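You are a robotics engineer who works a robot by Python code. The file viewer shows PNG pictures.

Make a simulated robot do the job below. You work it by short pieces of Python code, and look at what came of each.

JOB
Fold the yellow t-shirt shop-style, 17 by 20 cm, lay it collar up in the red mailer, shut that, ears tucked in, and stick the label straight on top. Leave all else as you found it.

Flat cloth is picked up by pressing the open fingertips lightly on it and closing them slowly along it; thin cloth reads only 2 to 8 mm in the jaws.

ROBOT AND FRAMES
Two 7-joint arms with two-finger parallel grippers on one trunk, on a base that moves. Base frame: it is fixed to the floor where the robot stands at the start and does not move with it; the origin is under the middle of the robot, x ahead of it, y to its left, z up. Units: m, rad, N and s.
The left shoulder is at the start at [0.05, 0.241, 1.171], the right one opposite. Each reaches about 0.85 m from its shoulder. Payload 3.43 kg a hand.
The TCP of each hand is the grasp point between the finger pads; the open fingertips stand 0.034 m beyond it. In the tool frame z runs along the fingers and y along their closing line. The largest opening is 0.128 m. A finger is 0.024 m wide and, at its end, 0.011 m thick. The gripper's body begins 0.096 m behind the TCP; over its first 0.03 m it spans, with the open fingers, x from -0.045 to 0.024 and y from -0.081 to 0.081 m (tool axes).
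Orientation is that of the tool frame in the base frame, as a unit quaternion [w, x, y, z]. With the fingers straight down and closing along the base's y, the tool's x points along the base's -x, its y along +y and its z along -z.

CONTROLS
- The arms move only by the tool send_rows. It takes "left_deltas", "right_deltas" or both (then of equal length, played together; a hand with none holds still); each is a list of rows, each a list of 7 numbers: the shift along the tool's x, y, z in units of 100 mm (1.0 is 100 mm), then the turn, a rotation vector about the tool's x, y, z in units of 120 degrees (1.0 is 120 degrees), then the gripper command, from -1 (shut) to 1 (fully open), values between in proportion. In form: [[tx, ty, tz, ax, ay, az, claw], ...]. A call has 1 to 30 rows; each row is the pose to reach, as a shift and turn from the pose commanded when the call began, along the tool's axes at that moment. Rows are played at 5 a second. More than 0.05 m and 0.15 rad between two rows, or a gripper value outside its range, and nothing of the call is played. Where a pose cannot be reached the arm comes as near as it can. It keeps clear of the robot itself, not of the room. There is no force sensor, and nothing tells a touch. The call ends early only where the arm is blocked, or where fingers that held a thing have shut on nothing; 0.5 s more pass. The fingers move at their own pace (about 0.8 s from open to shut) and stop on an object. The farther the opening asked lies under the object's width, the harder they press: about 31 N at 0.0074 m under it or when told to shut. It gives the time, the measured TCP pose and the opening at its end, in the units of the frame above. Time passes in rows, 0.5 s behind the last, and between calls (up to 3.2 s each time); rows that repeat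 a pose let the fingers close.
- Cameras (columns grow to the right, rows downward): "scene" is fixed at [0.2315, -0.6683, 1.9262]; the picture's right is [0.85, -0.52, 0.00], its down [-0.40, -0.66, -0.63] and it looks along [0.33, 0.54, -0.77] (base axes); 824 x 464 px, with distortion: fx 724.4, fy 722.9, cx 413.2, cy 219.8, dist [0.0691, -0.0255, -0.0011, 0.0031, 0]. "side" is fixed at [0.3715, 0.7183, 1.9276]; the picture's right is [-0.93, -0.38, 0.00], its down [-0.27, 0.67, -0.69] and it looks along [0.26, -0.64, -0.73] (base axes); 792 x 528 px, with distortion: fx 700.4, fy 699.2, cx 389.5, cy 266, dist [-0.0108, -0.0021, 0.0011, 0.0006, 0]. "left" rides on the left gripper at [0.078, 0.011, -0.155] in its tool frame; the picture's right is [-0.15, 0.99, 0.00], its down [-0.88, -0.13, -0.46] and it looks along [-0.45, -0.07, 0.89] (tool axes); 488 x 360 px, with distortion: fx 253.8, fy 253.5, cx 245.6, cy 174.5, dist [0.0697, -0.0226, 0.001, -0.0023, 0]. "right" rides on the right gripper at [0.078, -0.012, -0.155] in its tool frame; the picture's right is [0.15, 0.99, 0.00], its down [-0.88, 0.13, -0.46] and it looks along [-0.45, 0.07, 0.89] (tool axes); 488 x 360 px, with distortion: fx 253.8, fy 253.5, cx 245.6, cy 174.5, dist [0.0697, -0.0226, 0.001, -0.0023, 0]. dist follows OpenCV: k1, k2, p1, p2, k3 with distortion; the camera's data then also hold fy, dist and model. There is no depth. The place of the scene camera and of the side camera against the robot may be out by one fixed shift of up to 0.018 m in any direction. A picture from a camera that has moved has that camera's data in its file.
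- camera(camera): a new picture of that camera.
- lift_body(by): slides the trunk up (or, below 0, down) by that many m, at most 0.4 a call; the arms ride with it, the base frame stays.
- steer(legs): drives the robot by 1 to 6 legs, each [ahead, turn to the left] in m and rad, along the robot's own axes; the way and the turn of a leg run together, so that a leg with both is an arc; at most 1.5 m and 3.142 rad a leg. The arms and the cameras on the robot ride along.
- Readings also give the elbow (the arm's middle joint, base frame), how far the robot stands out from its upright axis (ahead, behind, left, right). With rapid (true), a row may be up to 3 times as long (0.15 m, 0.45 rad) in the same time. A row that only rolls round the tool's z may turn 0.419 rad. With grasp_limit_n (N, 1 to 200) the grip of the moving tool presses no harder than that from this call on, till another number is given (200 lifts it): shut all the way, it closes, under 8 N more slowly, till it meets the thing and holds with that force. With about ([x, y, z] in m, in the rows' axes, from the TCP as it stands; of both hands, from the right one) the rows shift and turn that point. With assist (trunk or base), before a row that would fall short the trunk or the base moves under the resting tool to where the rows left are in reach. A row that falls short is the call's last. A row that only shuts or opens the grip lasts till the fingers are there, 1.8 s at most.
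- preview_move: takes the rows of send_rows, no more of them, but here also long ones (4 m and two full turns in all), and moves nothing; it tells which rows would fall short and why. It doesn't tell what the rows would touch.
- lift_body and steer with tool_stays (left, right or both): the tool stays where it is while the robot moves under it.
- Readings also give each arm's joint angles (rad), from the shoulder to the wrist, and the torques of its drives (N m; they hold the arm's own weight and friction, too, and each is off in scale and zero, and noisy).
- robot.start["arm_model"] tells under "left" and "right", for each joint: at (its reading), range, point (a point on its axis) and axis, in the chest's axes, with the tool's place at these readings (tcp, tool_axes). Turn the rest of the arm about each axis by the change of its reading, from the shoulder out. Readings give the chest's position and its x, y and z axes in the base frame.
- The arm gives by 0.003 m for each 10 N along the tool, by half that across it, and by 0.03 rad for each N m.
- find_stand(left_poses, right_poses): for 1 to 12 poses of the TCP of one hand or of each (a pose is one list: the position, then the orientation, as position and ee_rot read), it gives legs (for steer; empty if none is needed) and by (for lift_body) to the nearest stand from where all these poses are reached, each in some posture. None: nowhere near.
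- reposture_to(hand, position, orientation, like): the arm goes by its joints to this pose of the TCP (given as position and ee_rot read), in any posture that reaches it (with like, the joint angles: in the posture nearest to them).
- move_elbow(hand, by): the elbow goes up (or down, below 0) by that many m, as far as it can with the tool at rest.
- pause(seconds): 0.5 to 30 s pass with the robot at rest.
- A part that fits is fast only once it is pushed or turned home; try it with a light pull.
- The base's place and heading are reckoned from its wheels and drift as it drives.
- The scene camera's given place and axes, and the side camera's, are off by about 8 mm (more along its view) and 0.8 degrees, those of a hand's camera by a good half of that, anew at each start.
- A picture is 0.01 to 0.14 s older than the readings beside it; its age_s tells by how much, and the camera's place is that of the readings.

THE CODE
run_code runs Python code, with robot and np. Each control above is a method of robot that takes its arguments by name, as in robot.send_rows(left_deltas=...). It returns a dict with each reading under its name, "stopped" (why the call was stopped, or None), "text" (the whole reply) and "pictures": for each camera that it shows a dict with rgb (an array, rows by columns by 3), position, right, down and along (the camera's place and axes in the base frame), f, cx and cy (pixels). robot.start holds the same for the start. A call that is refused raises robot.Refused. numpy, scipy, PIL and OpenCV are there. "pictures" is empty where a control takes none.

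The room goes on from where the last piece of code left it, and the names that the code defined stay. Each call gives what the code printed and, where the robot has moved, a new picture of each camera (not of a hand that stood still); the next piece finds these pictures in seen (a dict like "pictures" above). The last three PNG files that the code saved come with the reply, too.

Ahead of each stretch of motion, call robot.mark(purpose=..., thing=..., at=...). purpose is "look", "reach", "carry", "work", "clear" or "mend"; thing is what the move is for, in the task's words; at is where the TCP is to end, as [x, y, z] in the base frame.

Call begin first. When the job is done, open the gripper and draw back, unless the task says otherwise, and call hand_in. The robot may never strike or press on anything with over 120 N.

Request:
begin()

```text
The code runs in /workdir/runs/start0.
time: 0.0
left_position: [0.3944, 0.1969, 1.0249]
left_ee_rot: [0.001, 0.0, 1.0, 0.0]
left_grip_width: 0.128
left_joint angles: [1.674, 0.853, -1.388, 2.019, -1.395, 1.773, -1.95]
left_joint torques: [11.98, -0.36, 4.19, -0.52, -0.19, 0.02, -0.05]
left_elbow: [0.267, 0.462, 1.197]
right_position: [0.4256, -0.1127, 1.0868]
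right_ee_rot: [0.0, 0.0, 1.0, 0.001]
right_grip_width: 0.128
right_joint angles: [1.974, 0.545, -1.595, 1.737, -1.197, 1.691, -1.929]
right_joint torques: [16.0, 0.99, 7.35, -3.01, 0.05, 0.29, -0.14]
right_elbow: [0.304, -0.385, 1.279]
trunk travel left (down, up): [-0.342, 0.059]
robot x, y, heading: [0.0019, -0.0012, 0.002]
stands out: [0.47, 0.28, 0.52, 0.44]
chest position: [0.0, -0.0, 1.1708]
chest axes: [[1.0, 0.0, 0.0], [0.0, 1.0, 0.0], [0.0, 0.0, 1.0]]
at 0 s; pictures: scene, right, left, side
```

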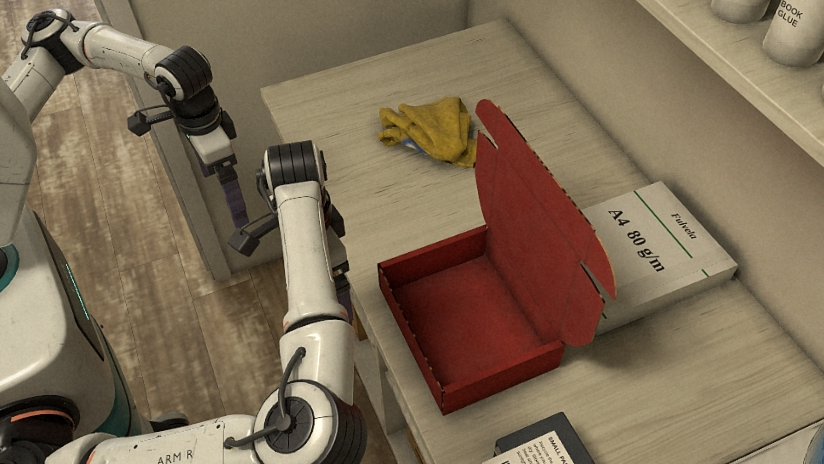

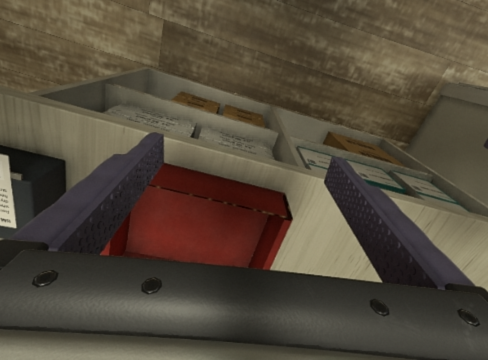

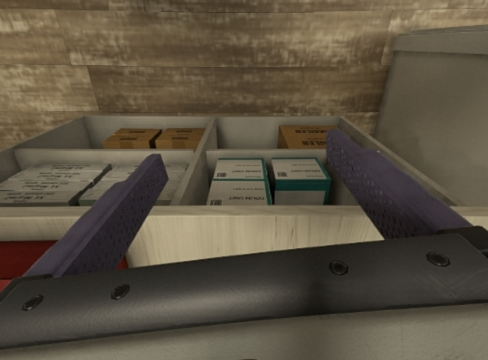

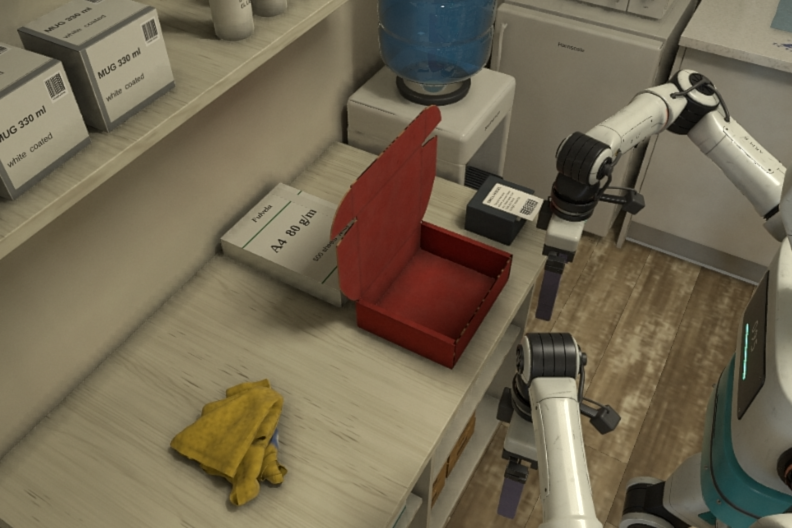

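```python
import numpy as np, cv2, json
from PIL import Image
print(robot.start.keys())
for k,v in robot.start.items():
    if k not in ('pictures','text'): print(k, v)
P0=robot.start['pictures']
for c,p in P0.items():
    print(c,{k:(v if k!='rgb' else v.shape) for k,v in p.items()})
def crop(p,x0,y0,x1,y1,s,name):
    im=Image.fromarray(p['rgb'][y0:y1,x0:x1]).resize(((x1-x0)*s,(y1-y0)*s),Image.BICUBIC); im.save(name)
crop(P0['scene'],360,80,500,190,7,'a.png')
crop(P0['side'],155,365,305,515,6,'b.png')
crop(P0['side'],320,90,560,380,4,'c.png')
```

```text
dict_keys(['stopped', 'text', 'time', 'left_position', 'left_ee_rot', 'left_grip_width', 'left_joint angles', 'left_joint torques', 'left_elbow', 'right_position', 'right_ee_rot', 'right_grip_width', 'right_joint angles', 'right_joint torques', 'right_elbow', 'trunk travel left (down, up)', 'robot x, y, heading', 'stands out', 'chest position', 'chest axes', 'pictures', 'arm_model'])
stopped None
time 0.0
left_position [0.3944, 0.1969, 1.0249]
left_ee_rot [0.001, 0.0, 1.0, 0.0]
left_grip_width 0.128
left_joint angles [1.674, 0.853, -1.388, 2.019, -1.395, 1.773, -1.95]
left_joint torques [11.98, -0.36, 4.19, -0.52, -0.19, 0.02, -0.05]
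left_elbow [0.267, 0.462, 1.197]
right_position [0.4256, -0.1127, 1.0868]
right_ee_rot [0.0, 0.0, 1.0, 0.001]
right_grip_width 0.128
right_joint angles [1.974, 0.545, -1.595, 1.737, -1.197, 1.691, -1.929]
right_joint torques [16.0, 0.99, 7.35, -3.01, 0.05, 0.29, -0.14]
right_elbow [0.304, -0.385, 1.279]
trunk travel left (down, up) [-0.342, 0.059]
robot x, y, heading [0.0019, -0.0012, 0.002]
stands out [0.47, 0.28, 0.52, 0.44]
chest position [0.0, -0.0, 1.1708]
chest axes [[1.0, 0.0, 0.0], [0.0, 1.0, 0.0], [0.0, 0.0, 1.0]]
arm_model {'left': {'at': [1.67377, 0.85329, -1.38823, 2.02004, -1.39539, 1.77378, -1.95006], 'range': [[-1.15192, 2.96706], [-0.40143, 2.56563], [-2.56563, 2.56563], [0.03491, 2.51327], [-2.86234, 2.86234], [-2.00713, 2.00713], [-3.00197, 3.00197]], 'point': [[0.05, 0.1767, 0.0], [0.05, 0.2411, 0.0], [0.1108, 0.3112, 0.0063], [0.2671, 0.4618, 0.0261], [0.32, 0.3824, 0.0489], [0.394, 0.1969, 0.0901], [0.3941, 0.1969, 0.0351]], 'axis': [[0.0, -1.0, 0.0], [-0.1028, 0.0, 0.9947], [-0.654, -0.7535, -0.0676], [0.2371, -0.1193, -0.9641], [-0.363, 0.9096, -0.2019], [0.9287, 0.3709, 0.0014], [-0.0015, -0.0002, 1.0]], 'slides': [False, False, False, False, False, False, False], 'tcp': [0.3944, 0.1969, -0.1459], 'tool_axes': [[-1.0, -0.0007, -0.0015], [-0.0007, 1.0, 0.0002], [0.0015, 0.0002, -1.0]]}, 'right': {'at': [1.97449, 0.54437, -1.59523, 1.73678, -1.19799, 1.69157, -1.92946], 'range': [[-1.15192, 2.96706], [-0.40143, 2.56563], [-2.56563, 2.56563], [0.03491, 2.51327], [-2.86234, 2.86234], [-2.00713, 2.00713], [-3.00197, 3.00197]], 'point': [[0.05, -0.1768, 0.0], [0.05, -0.2412, 0.0], [0.1232, -0.2893, 0.0313], [0.3036, -0.3846, 0.1078], [0.3542, -0.3028, 0.1268], [0.4254, -0.1133, 0.1519], [0.4255, -0.1131, 0.0969]], 'axis': [[0.0, -1.0, 0.0], [0.3929, 0.0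, -0.9196], [0.7867, -0.5179, 0.3361], [-0.3811, 0.0209, 0.9243], [0.349, 0.929, 0.1229], [-0.9361, 0.3517, 0.0002], [0.0007, 0.0024, -1.0]], 'slides': [False, False, False, False, False, False, False], 'tcp': [0.4256, -0.1127, -0.0841], 'tool_axes': [[-1.0, 0.0008, -0.0007], [0.0008, 1.0, 0.0024], [0.0007, 0.0024, -1.0]]}}
scene {'position': array([ 0.2315, -0.6683,  1.9262]), 'right': array([ 0.8542, -0.52  ,  0.    ]), 'down': array([-0.4022, -0.6606, -0.6339]), 'along': array([ 0.3296,  0.5414, -0.7734]), 'f': 724.4, 'cx': 413.2, 'cy': 219.8, 'fy': 722.9, 'dist': array([ 0.0691, -0.0255, -0.0011,  0.0031,  0.    ]), 'model': 'radial', 'age_s': 0.028, 'rgb': (464, 824, 3)}
right {'position': array([ 0.3495, -0.1243,  1.2429]), 'right': array([-0.1456,  0.9893,  0.0014]), 'down': array([0.8798, 0.1288, 0.4576]), 'along': array([ 0.4525,  0.0679, -0.8891]), 'f': 253.8, 'cx': 245.6, 'cy': 174.5, 'fy': 253.5, 'dist': array([ 0.0697, -0.0226,  0.001 , -0.0023,  0.    ]), 'model': 'radial', 'age_s': 0.039, 'rgb': (360, 488, 3)}
left {'position': array([0.316 , 0.2083, 1.1805]), 'right': array([ 1.458e-01,  9.893e-01, -2.000e-04]), 'down': array([ 0.8796, -0.1295,  0.4579]), 'along': array([ 0.453 , -0.0669, -0.889 ]), 'f': 253.8, 'cx': 245.6, 'cy': 174.5, 'fy': 253.5, 'dist': array([ 0.0697, -0.0226,  0.001 , -0.0023,  0.    ]), 'model': 'radial', 'age_s': 0.05, 'rgb': (360, 488, 3)}
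side {'position': array([0.3715, 0.7183, 1.9276]), 'right': array([-0.9262, -0.3771,  0.    ]), 'down': array([-0.2737,  0.6721, -0.688 ]), 'along': array([ 0.2595, -0.6372, -0.7257]), 'f': 700.4, 'cx': 389.5, 'cy': 266.0, 'fy': 699.2, 'dist': array([-0.0108, -0.0021,  0.0011,  0.0006,  0.    ]), 'model': 'radial', 'age_s': 0.029, 'rgb': (528, 792, 3)}
at 0 s; pictures: a.png, b.png, c.png
```

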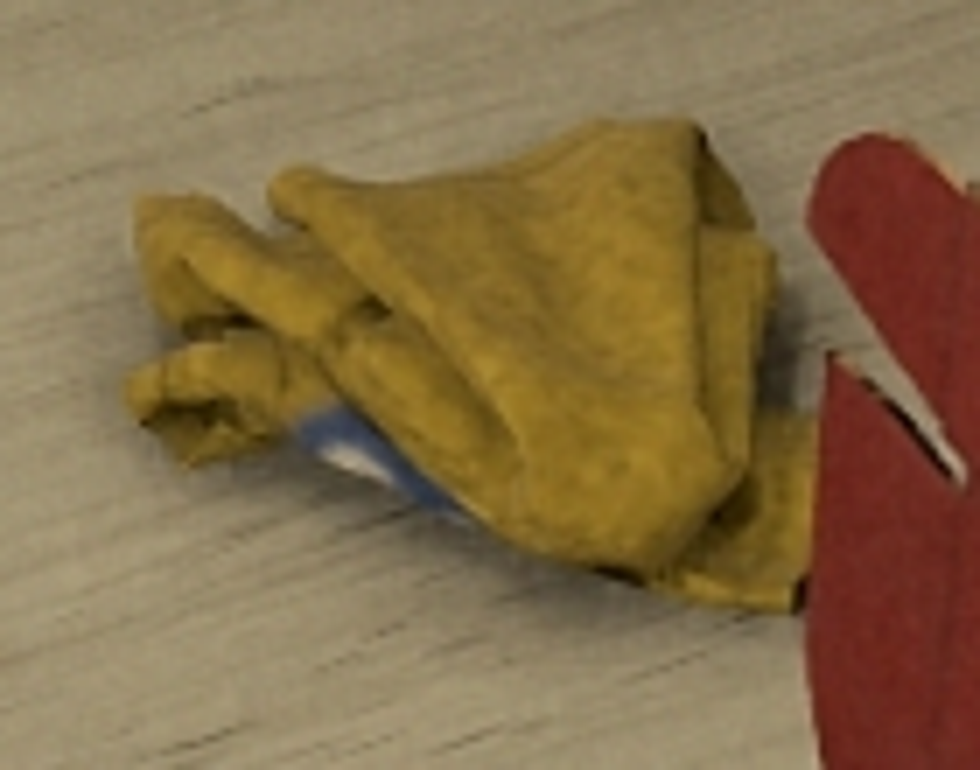

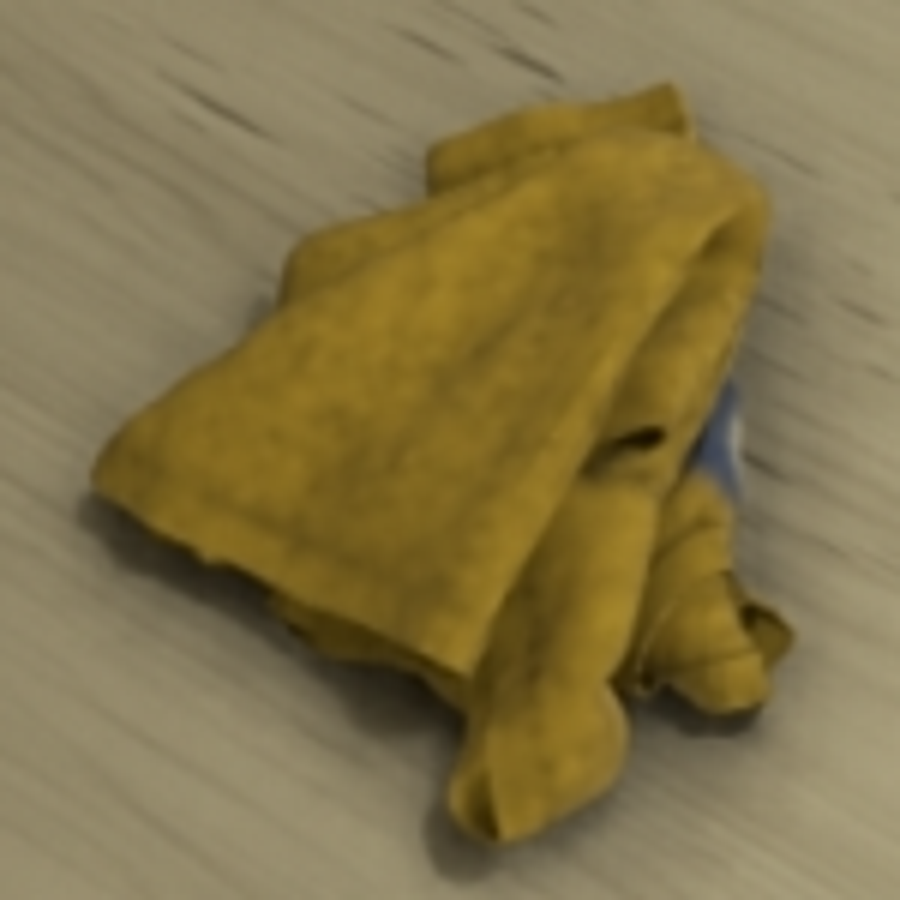

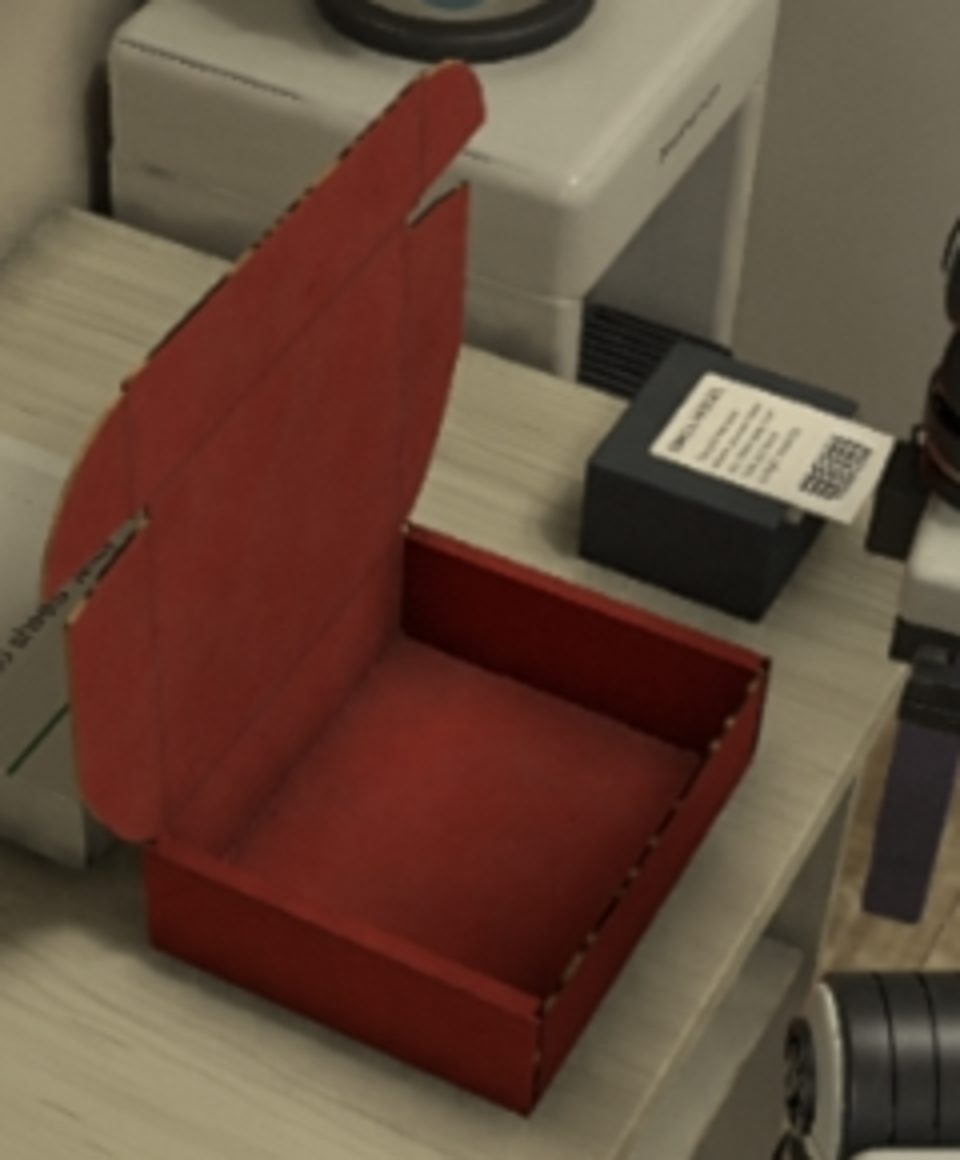

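```python
from scipy.spatial.transform import Rotation as Rot, Slerp
from PIL import ImageDraw
def Kof(p): return np.array([[p['f'],0,p['cx']],[0,p.get('fy',p['f']),p['cy']],[0,0,1.]])
def Rof(p): return np.array([p['right'],p['down'],p['along']],float)
def ray(p,uv):
    n=cv2.undistortPoints(np.array(uv,float).reshape(-1,1,2),Kof(p),np.array(p['dist'],float)).reshape(-1,2)
    d=np.c_[n,np.ones(len(n))]@Rof(p)
    d/=np.linalg.norm(d,axis=1,keepdims=True)
    return d if np.ndim(uv)>1 else d[0]
def proj(p,X):
    X=np.array(X,float); Y=(X.reshape(-1,3)-p['position'])@Rof(p).T
    x=Y[:,0]/Y[:,2]; y=Y[:,1]/Y[:,2]; r2=x*x+y*y
    k1,k2,p1,p2,k3=p['dist']; rr=1+k1*r2+k2*r2*r2+k3*r2**3
    u=x*rr+2*p1*x*y+p2*(r2+2*x*x); v=y*rr+p1*(r2+2*y*y)+2*p2*x*y
    uv=np.c_[u*p['f']+p['cx'],v*p.get('fy',p['f'])+p['cy']]
    return uv if X.ndim>1 else uv[0]
def onz(p,uv,z):
    d=ray(p,uv); o=np.array(p['position'])
    if d.ndim==1: return o+d*(z-o[2])/d[2]
    return o+d*((z-o[2])/d[:,2:3])
def tri(*obs):
    A=np.zeros((3,3));b=np.zeros(3);L=[]
    for p,uv in obs:
        d=ray(p,uv);o=np.array(p['position']);M=np.eye(3)-np.outer(d,d);A+=M;b+=M@o;L.append((M,o))
    X=np.linalg.solve(A,b)
    return X,[round(float(np.linalg.norm(M@(X-o))),4) for M,o in L]
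def gcrop(p,x0,y0,x1,y1,s,name,step=20,pts=None,gain=1.0):
    a=p['rgb'][y0:y1,x0:x1]
    if gain!=1: a=(255*(a/255.)**(1/gain)).astype(np.uint8)
    im=Image.fromarray(a).resize((a.shape[1]*s,a.shape[0]*s),Image.BICUBIC); d=ImageDraw.Draw(im)
    for x in range((x0//step+1)*step,x1,step):
        X=(x-x0+.5)*s; d.line([X,0,X,8],fill=(0,255,255)); d.text((X+2,8),str(x),fill=(0,255,255))
        for y in range((y0//step+1)*step,y1,step):
            Y=(y-y0+.5)*s; d.line([X-2,Y,X+2,Y],fill=(0,255,255)); d.line([X,Y-2,X,Y+2],fill=(0,255,255))
    for y in range((y0//step+1)*step,y1,step):
        Y=(y-y0+.5)*s; d.line([0,Y,8,Y],fill=(0,255,255)); d.text((10,Y-5),str(y),fill=(0,255,255))
    if pts is not None:
        for i,uv in enumerate(proj(p,np.array(pts).reshape(-1,3))):
            X=(uv[0]-x0+.5)*s;Y=(uv[1]-y0+.5)*s
            d.ellipse([X-4,Y-4,X+4,Y+4],outline=(255,0,255)); d.text((X+5,Y-12),str(i),fill=(255,0,255))
    im.save(name)
np.set_printoptions(precision=4,suppress=True)
gcrop(P0['scene'],360,80,640,430,4,'a.png',gain=1.4)
gcrop(P0['side'],320,90,560,380,4,'b.png',gain=1.4)
gcrop(P0['right'],0,100,330,300,4,'c.png',gain=1.4)
```

```text
at 0 s; pictures: a.png, b.png, c.png
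```

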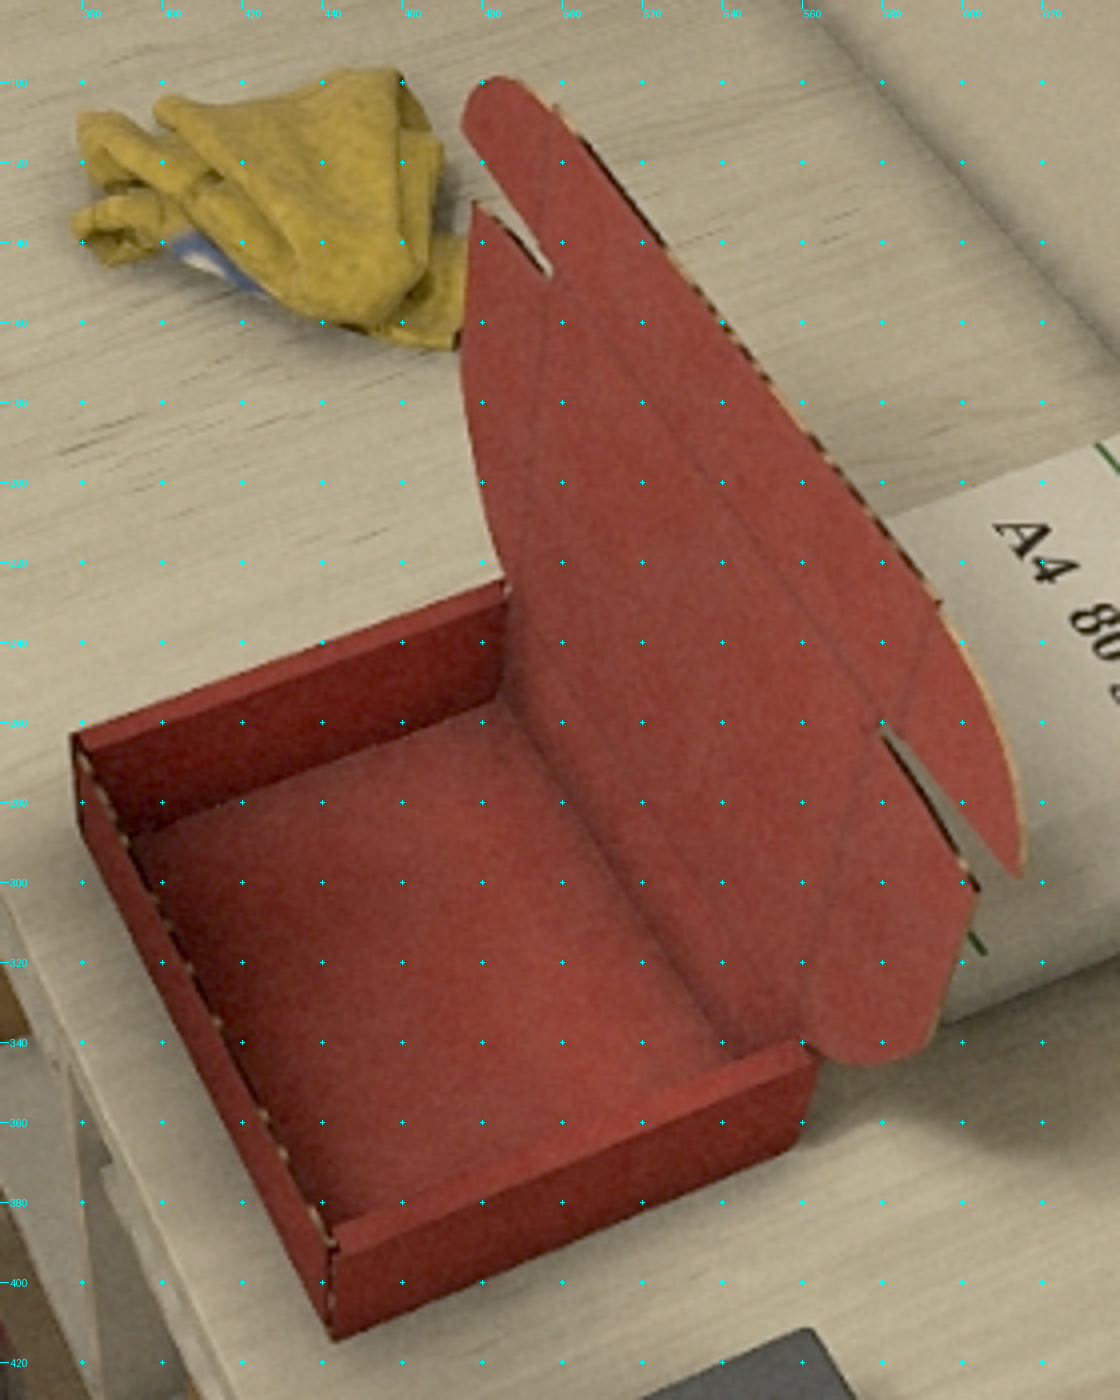

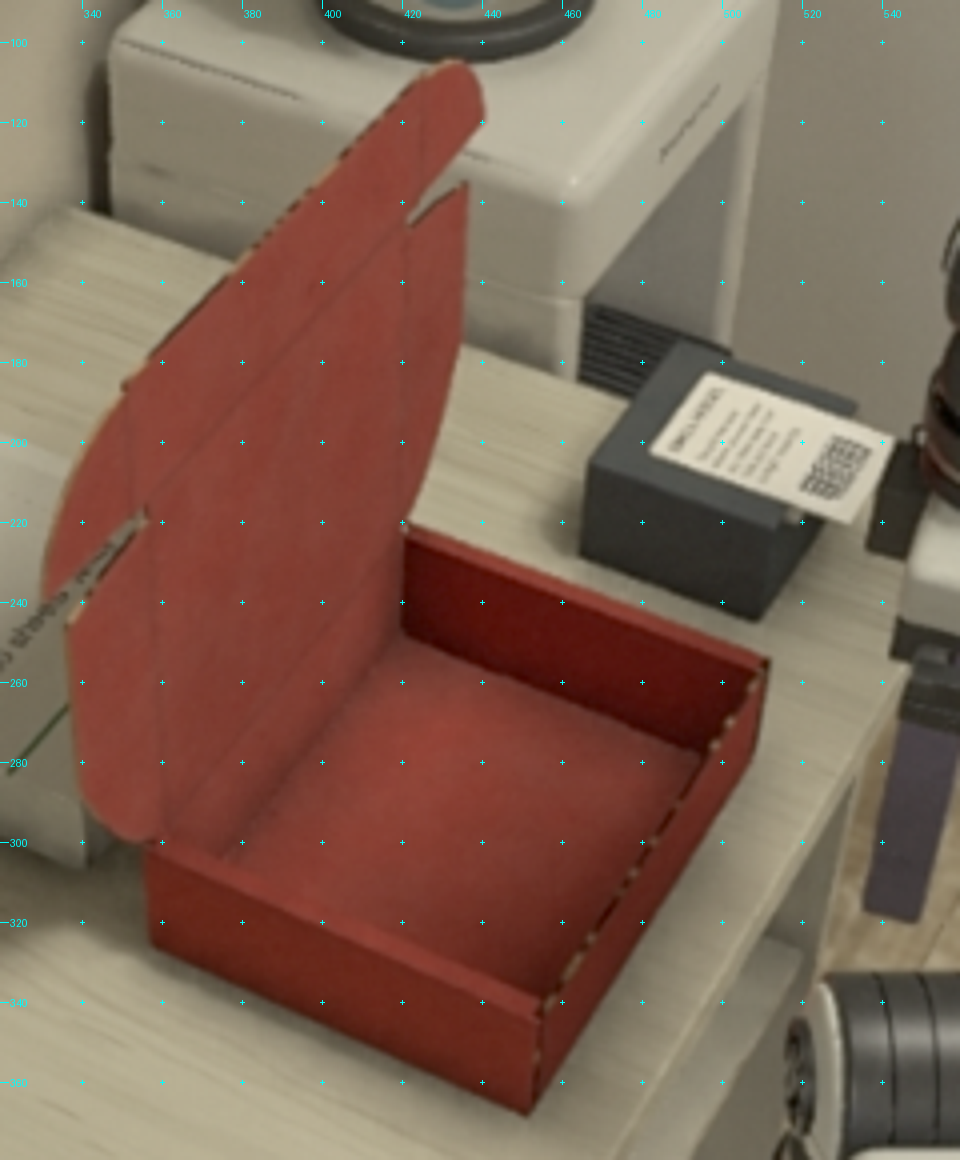

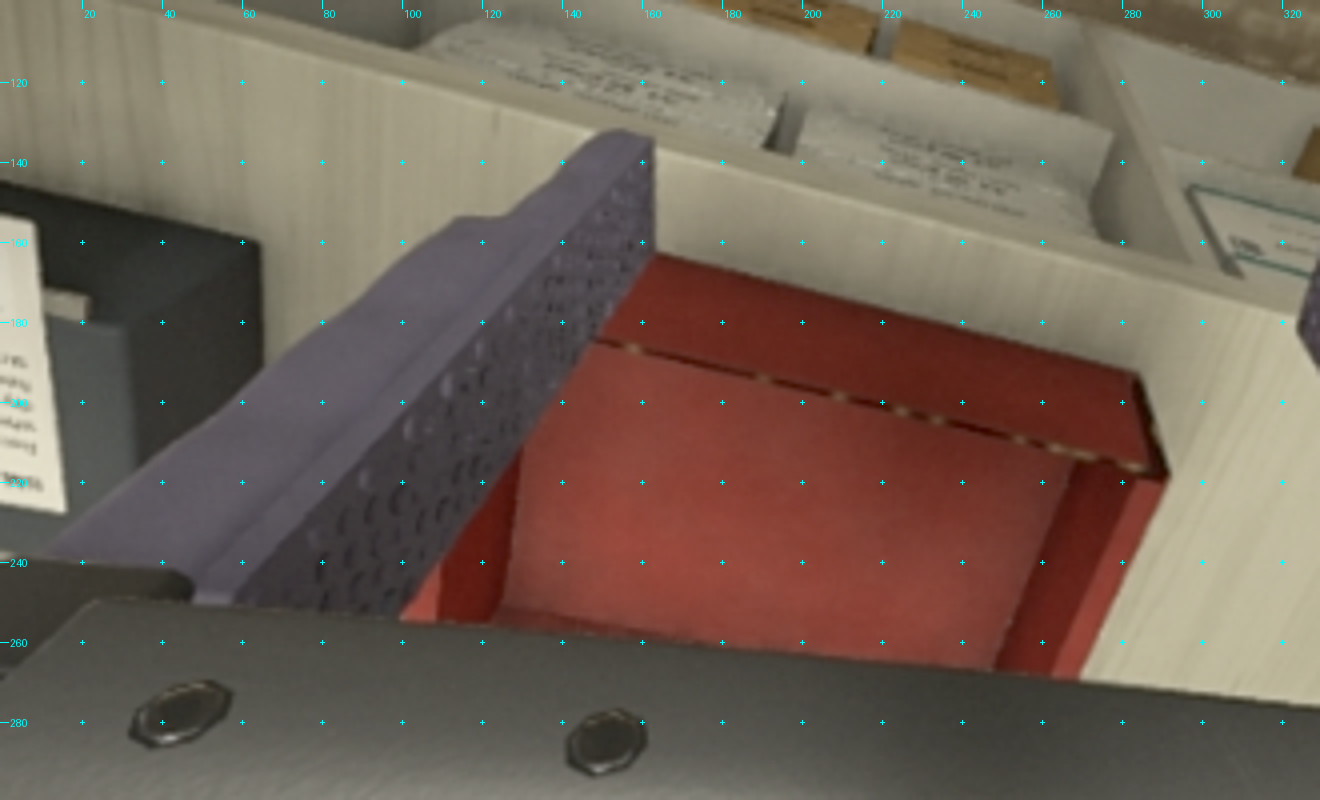

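```python
S,D,Rr,Ll=P0['scene'],P0['side'],P0['right'],P0['left']
pts={
'FL top':[(S,(377,263)),(D,(454.5,343)),(Rr,(291.5,218.5))],
'FL bot':[(S,(379.5,286)),(D,(451.5,368)),(Rr,(284,193))],
'FR top':[(S,(444,393)),(D,(511.5,254))],
'FR bot':[(S,(443,415)),(D,(508,277))],
'BL top':[(S,(485.5,224)),(D,(356,301))],
'BR top':[(S,(564,345)),(D,(422,220))],
'lid L crease':[(S,(497.5,148.5)),(D,(356,219))],
'lid R crease':[(S,(579,262)),(D,(421.5,146.5))],
'flap L':[(S,(498,105.5)),(D,(350.5,186))],
'flap R':[(S,(594.5,230)),(D,(425,108))],
'wing L':[(S,(478,130)),(D,(336.5,245.5))],
'wing R':[(S,(604,302)),(D,(436.5,135))],
'ear R tip':[(S,(614.5,299)),(D,(440.5,119))],
'ream':[(S,(661,181)),(D,(221,238))],
'shirt hemcorner':[(S,(458,97)),(D,(171,445))],
'shirt p2':[(S,(380,110)),(D,(238,505))],
'shirt p3':[(S,(474,166)),(D,(267,379))],
}
for k,v in pts.items(): print(k,*tri(*v))
```

```text
FL top [ 0.5541 -0.0241  0.9404] [0.0035, 0.0069, 0.0095]
FL bot [ 0.556  -0.023   0.8662] [0.002, 0.0085, 0.0101]
FR top [ 0.5181 -0.2793  0.9319] [0.0031, 0.0031]
FR bot [ 0.5172 -0.2818  0.8618] [0.0032, 0.0032]
BL top [ 0.7543 -0.0486  0.9339] [0.0034, 0.0034]
BR top [ 0.7194 -0.3076  0.931 ] [0.0042, 0.0042]
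lid L crease [ 0.7509 -0.0599  1.1331] [0.0024, 0.0024]
lid R crease [ 0.7199 -0.2912  1.1312] [0.0024, 0.0024]
flap L [ 0.7517 -0.049   1.2123] [0.0014, 0.0014]
flap R [ 0.7192 -0.3004  1.2107] [0.0023, 0.0023]
wing L [ 0.7583 -0.0003  1.1213] [0.0008, 0.0008]
wing R [ 0.7121 -0.3527  1.1191] [0.0034, 0.0034]
ear R tip [ 0.71   -0.367   1.1472] [0.0029, 0.0029]
ream [ 1.0992 -0.1209  0.9115] [0.0076, 0.0076]
shirt hemcorner [0.9367 0.3113 0.8739] [0.0052, 0.0052]
shirt p2 [0.774  0.362  0.8769] [0.0017, 0.0017]
shirt p3 [0.8557 0.1295 0.8652] [0.0047, 0.0047]
at 0 s; pictures: none, as the robot has not moved
```

```python
def ortho(p,z,xr,yr,res=0.001,name=None,step=0.05,gain=1.2,pts=None):
    # up = +x, left = +y
    xs=np.arange(xr[1],xr[0],-res); ys=np.arange(yr[1],yr[0],-res)
    X,Y=np.meshgrid(xs,ys,indexing='ij')
    W=np.c_[X.ravel(),Y.ravel(),np.full(X.size,z)]
    uv=proj(p,W); dep=(W-p['position'])@np.array(p['along'])
    Yc=(W-p['position'])@Rof(p).T
    bad=(dep<0.01)|(np.hypot(Yc[:,0],Yc[:,1])>1.5*np.abs(dep))
    uv[bad]=-100
    uv=uv.reshape(*X.shape,2).astype(np.float32)
    a=cv2.remap(p['rgb'],uv[...,0],uv[...,1],cv2.INTER_CUBIC)
    a=(255*(a/255.)**(1/gain)).astype(np.uint8)
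    im=Image.fromarray(a); d=ImageDraw.Draw(im)
    if step:
        gx=np.arange(np.ceil(xr[0]/step),xr[1]/step)*step; gy=np.arange(np.ceil(yr[0]/step),yr[1]/step)*step
        for x in gx:
            r=(xr[1]-x)/res; d.text((2,r-5),'%.2f'%x,fill=(0,255,255))
            for y in gy:
                c=(yr[1]-y)/res; d.line([c-3,r,c+3,r],fill=(0,255,255)); d.line([c,r-3,c,r+3],fill=(0,255,255))
        for y in gy:
            c=(yr[1]-y)/res; d.text((c-10,2),'%.2f'%y,fill=(0,255,255))
    if pts is not None:
        for i,q in enumerate(pts):
            r=(xr[1]-q[0])/res;c=(yr[1]-q[1])/res
            d.ellipse([c-4,r-4,c+4,r+4],outline=(255,0,255)); d.text((c+5,r-12),str(i),fill=(255,0,255))
    if name: im.save(name)
    return im
ortho(S,0.86,(0.4,1.2),(-0.7,0.75),0.0012,'a.png',0.1)
ortho(D,0.86,(0.4,1.2),(-0.7,0.75),0.0012,'b.png',0.1)
```

```text
at 0 s; pictures: a.png, b.png
```

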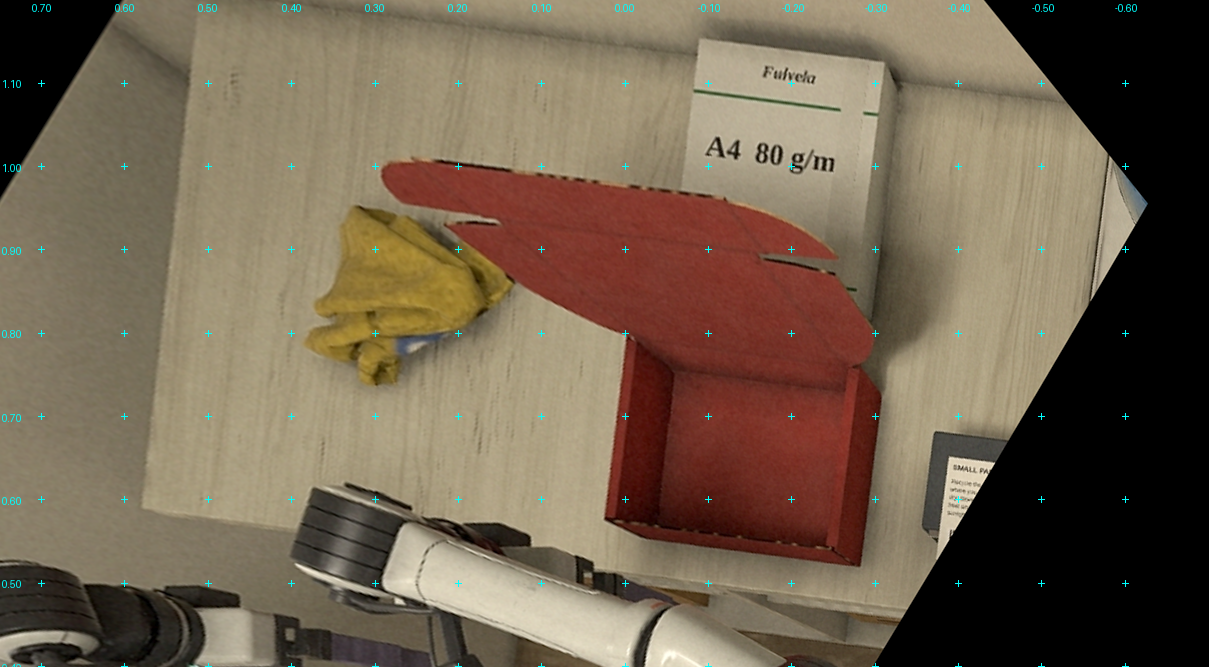

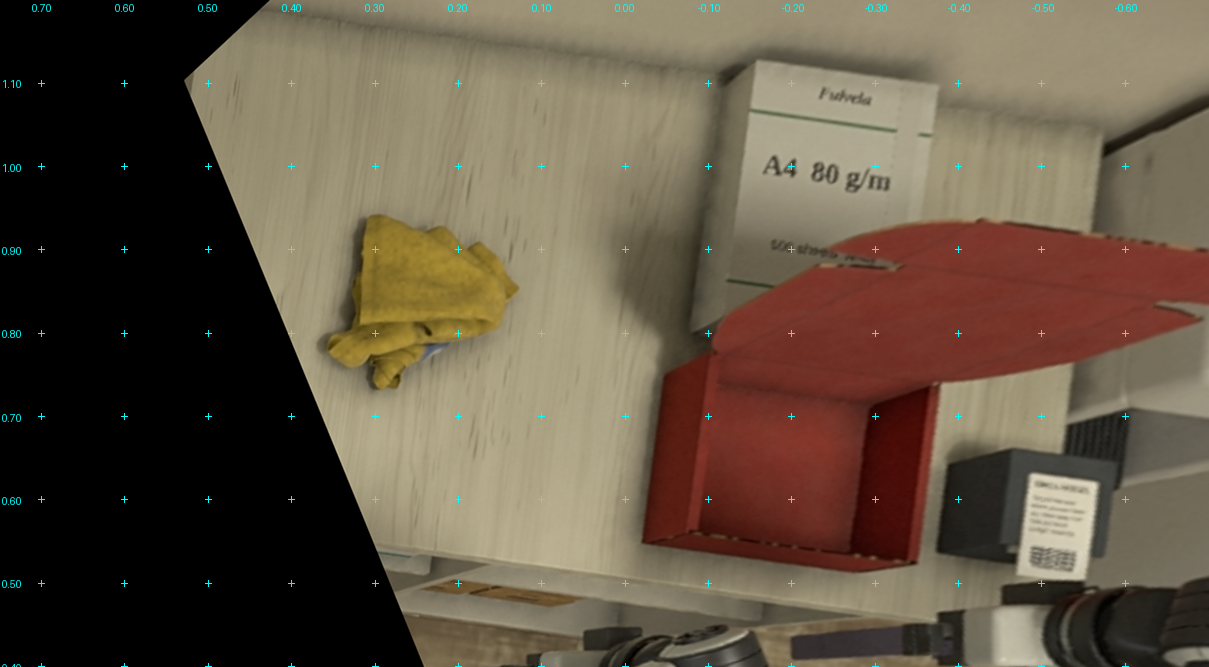

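```python
gcrop(S,0,0,400,320,3,'a.png',gain=1.3)
gcrop(Ll,240,0,488,260,4,'b.png',gain=1.3)
print(onz(S,(222,281),0), onz(S,(232,273),0), onz(S,(282,257),0))
print(onz(Ll,(392,48),0),onz(Ll,(381,125),0))
print('table', onz(S,(261,89),.86), onz(S,(505,17),.86), onz(D,(340,142),.86), onz(D,(545,255),.86))
# shelf front edge: two lines
def plane(p,a,b):
    n=np.cross(ray(p,a),ray(p,b)); n/=np.linalg.norm(n); return n,n@p['position']
n1,d1=plane(S,(650,0),(824,147)); n2,d2=plane(D,(0,243),(335,0))
dirn=np.cross(n1,n2); dirn/=np.linalg.norm(dirn); print(dirn)
for y in (-0.3,0,0.3):
    print(np.linalg.solve(np.array([n1,n2,[0,1,0]]),[d1,d2,y]))
gcrop(S,560,0,824,230,4,'c.png',gain=1.3)
```

```text
[0.3962 0.7817 0.    ] [0.4354 0.7945 0.    ] [0.6002 0.7693 0.    ]
[0.4302 0.7949 0.    ] [0.7514 0.7855 0.    ]
table [0.5923 0.5759 0.86  ] [1.2115 0.5105 0.86  ] [ 1.0324 -0.5727  0.86  ] [ 0.4584 -0.3743  0.86  ]
[ 0.3556 -0.8473 -0.3945]
[ 0.9455 -0.3     1.3324]
[0.8196 0.     1.4721]
[0.6937 0.3    1.6118]
at 0 s; pictures: a.png, b.png, c.png
```

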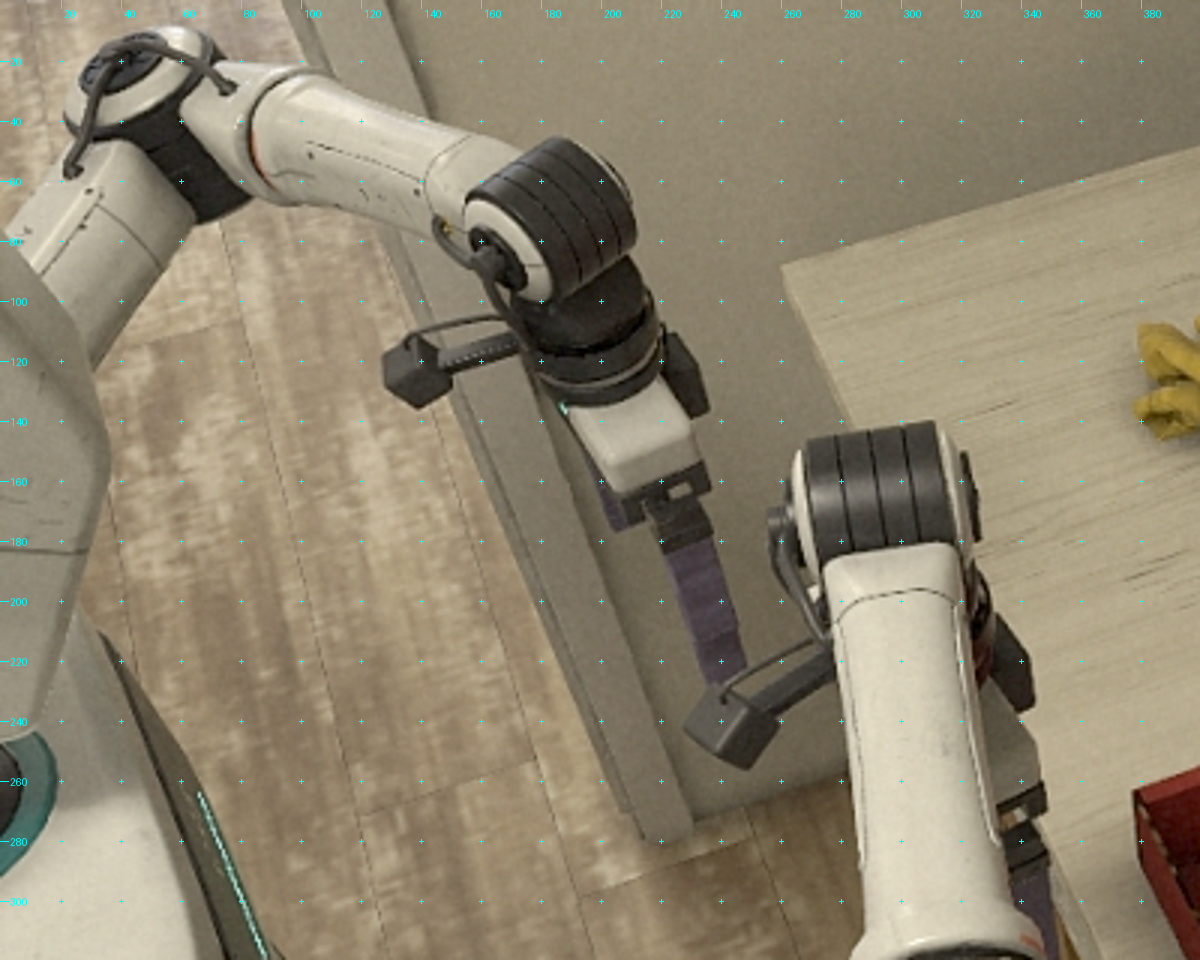

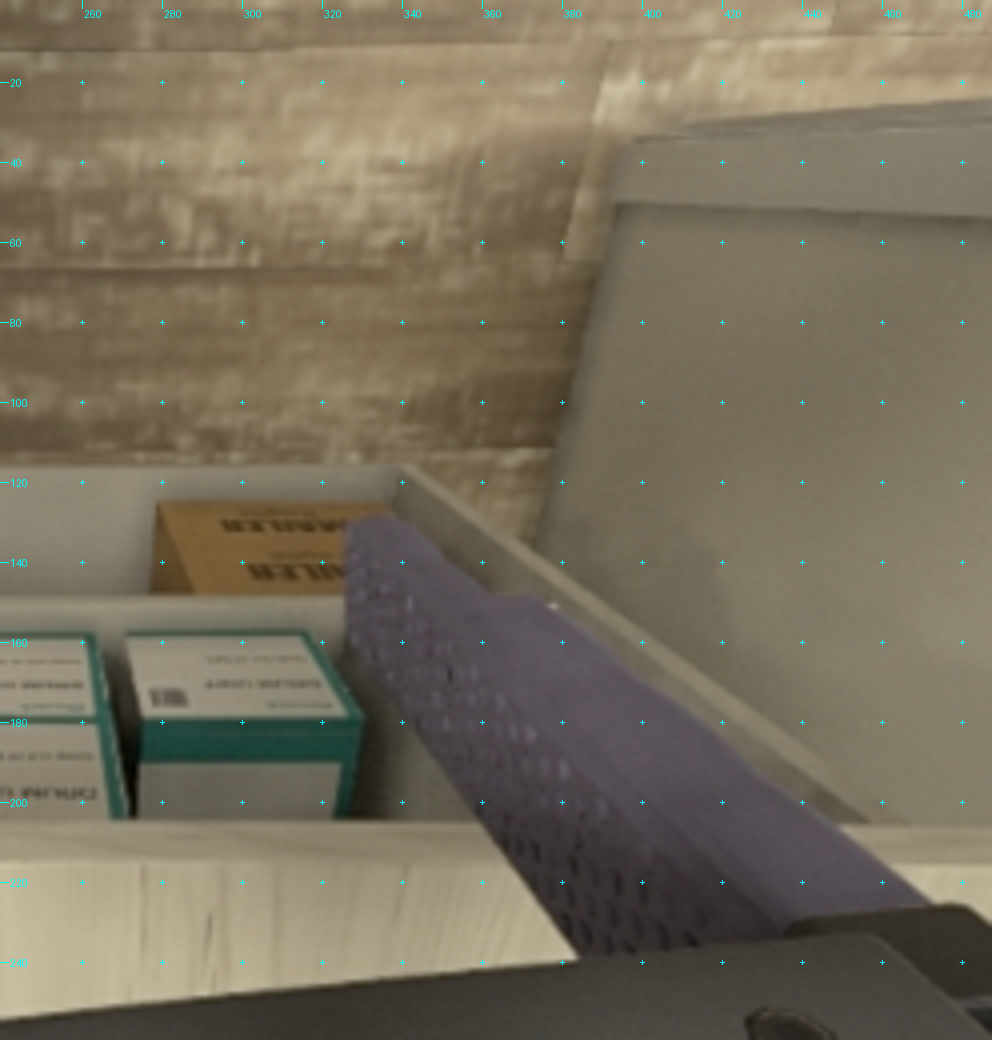

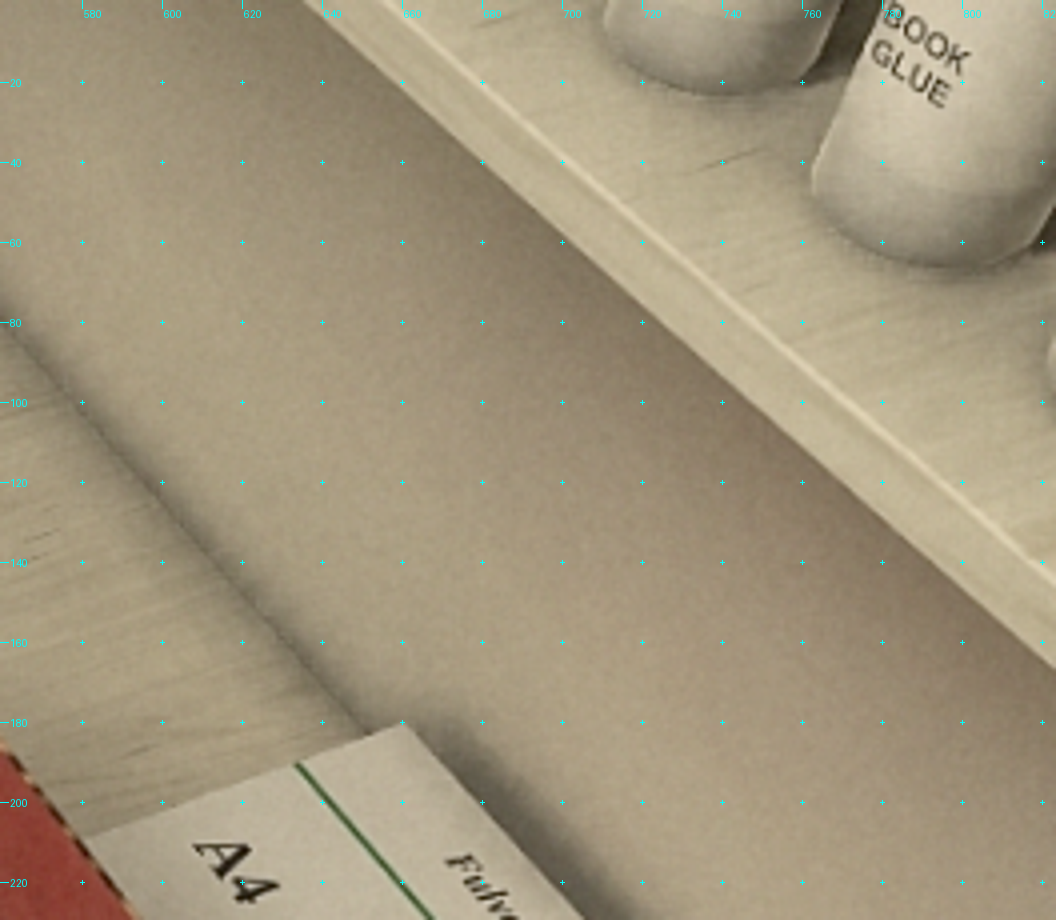

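```python
print('glue',*tri((S,(795,48)),(D,(233,31))))
print('glue2',*tri((S,(738,8)),(D,(270,8))))
for z in (1.3,1.35,1.4): print(z,onz(S,(655,0),z),onz(S,(824,147),z),onz(D,(0,243),z),onz(D,(335,0),z))
gcrop(S,0,200,240,464,4,'a.png',gain=1.3)
gcrop(D,560,230,792,528,4,'b.png',gain=1.3)
print(robot.start['text'][:1500])
print([m for m in dir(robot) if not m.startswith('_')])
```

```text
glue [ 1.0694 -0.2522  1.3146] [0.0022, 0.0022]
glue2 [ 0.9646 -0.2173  1.3935] [0.0028, 0.0028]
1.3 [ 1.0149 -0.0585  1.3   ] [ 0.9727 -0.3879  1.3   ] [1.0736 0.3174 1.3   ] [ 0.9627 -0.4528  1.3   ]
1.35 [ 0.9524 -0.1072  1.35  ] [ 0.9135 -0.4103  1.35  ] [1.0176 0.3493 1.35  ] [ 0.9156 -0.3595  1.35  ]
1.4 [ 0.8898 -0.1559  1.4   ] [ 0.8543 -0.4327  1.4   ] [0.9617 0.3812 1.4   ] [ 0.8685 -0.2662  1.4   ]
time: 0.0
left_position: [0.3944, 0.1969, 1.0249]
left_ee_rot: [0.001, 0.0, 1.0, 0.0]
left_grip_width: 0.128
left_joint angles: [1.674, 0.853, -1.388, 2.019, -1.395, 1.773, -1.95]
left_joint torques: [11.98, -0.36, 4.19, -0.52, -0.19, 0.02, -0.05]
left_elbow: [0.267, 0.462, 1.197]
right_position: [0.4256, -0.1127, 1.0868]
right_ee_rot: [0.0, 0.0, 1.0, 0.001]
right_grip_width: 0.128
right_joint angles: [1.974, 0.545, -1.595, 1.737, -1.197, 1.691, -1.929]
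right_joint torques: [16.0, 0.99, 7.35, -3.01, 0.05, 0.29, -0.14]
right_elbow: [0.304, -0.385, 1.279]
trunk travel left (down, up): [-0.342, 0.059]
robot x, y, heading: [0.0019, -0.0012, 0.002]
stands out: [0.47, 0.28, 0.52, 0.44]
chest position: [0.0, -0.0, 1.1708]
chest axes: [[1.0, 0.0, 0.0], [0.0, 1.0, 0.0], [0.0, 0.0, 1.0]]
['Refused', 'start']
at 0 s; pictures: a.png, b.png
```

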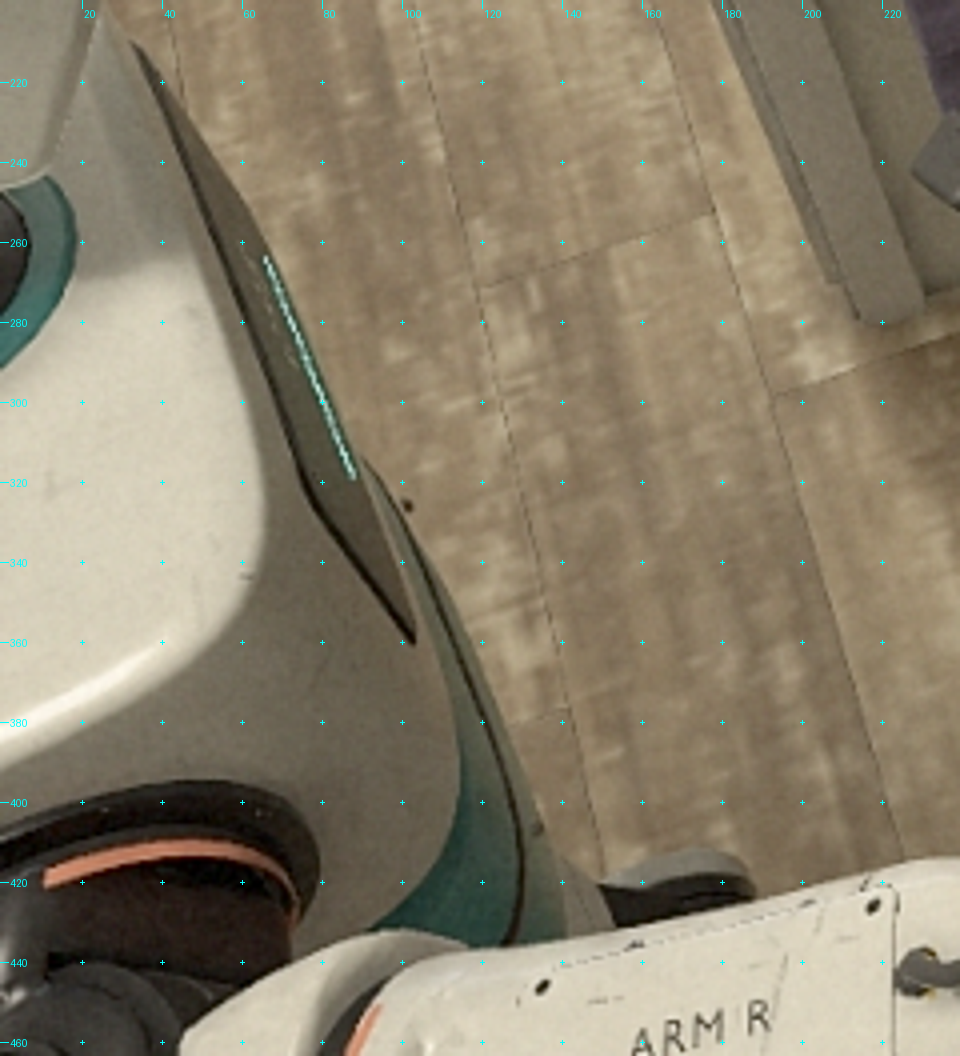

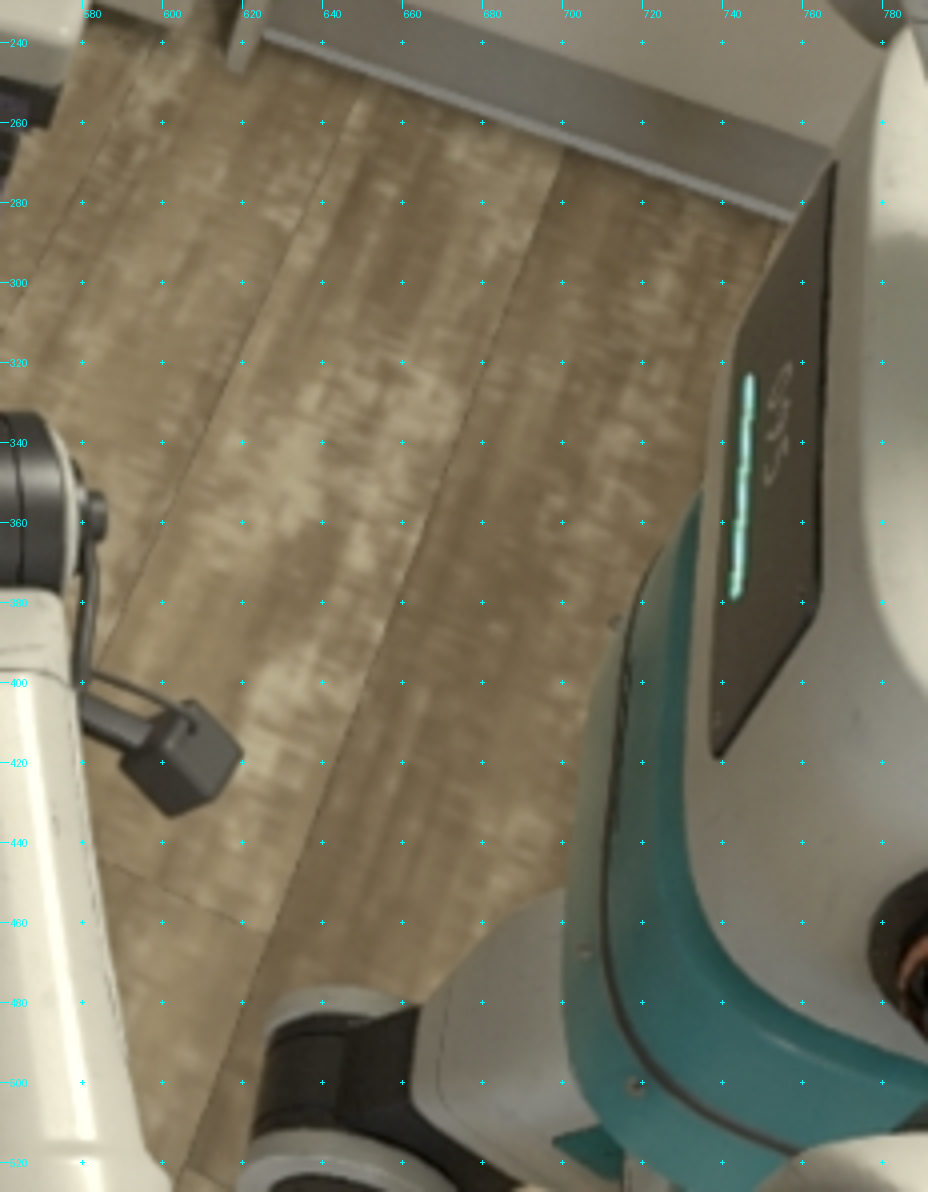

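```python
for z in (0.05,0.1,0.15): print(z,onz(D,(622,510),z),onz(D,(630,485),z),onz(S,(187,420),z))
print('chest panel',*tri((S,(103,360)),(D,(742,315))),*tri((S,(65,263)),(D,(743,379))),*tri((S,(88,319)),(D,(747,323))))
def Rq(q): return Rot.from_quat([q[1],q[2],q[3],q[0]])
def qR(R): 
    q=R.as_quat(); return [float(q[3]),float(q[0]),float(q[1]),float(q[2])]
def tips(st,h):
    p=np.array(st[h+'_position']);R=Rq(st[h+'_ee_rot']);w=st[h+'_grip_width']/2
    return np.array([p+R.apply([sx*0.012,sy*w,0.034]) for sy in (-1,1) for sx in (-1,1)])
T=np.r_[tips(robot.start,'left'),tips(robot.start,'right')]
gcrop(D,480,230,600,528,4,'a.png',pts=T,gain=1.5)
gcrop(S,180,140,380,340,5,'b.png',pts=T,gain=1.5)
gcrop(Ll,100,100,400,260,4,'c.png',pts=T[:4],gain=1.5)
```

```text
0.05 [ 0.0919 -0.3076  0.05  ] [ 0.083  -0.3911  0.05  ] [0.1408 0.3636 0.05  ]
0.1 [ 0.0993 -0.2803  0.1   ] [ 0.0907 -0.3615  0.1   ] [0.1432 0.3361 0.1   ]
0.15 [ 0.1068 -0.253   0.15  ] [ 0.0984 -0.332   0.15  ] [0.1456 0.3086 0.15  ]
chest panel [ 0.1336 -0.0964  1.1198] [0.0013, 0.0013] [0.1356 0.0495 1.1495] [0.0006, 0.0006] [ 0.1366 -0.0522  1.1507] [0.0001, 0.0001]
at 0 s; pictures: a.png, b.png, c.png
```

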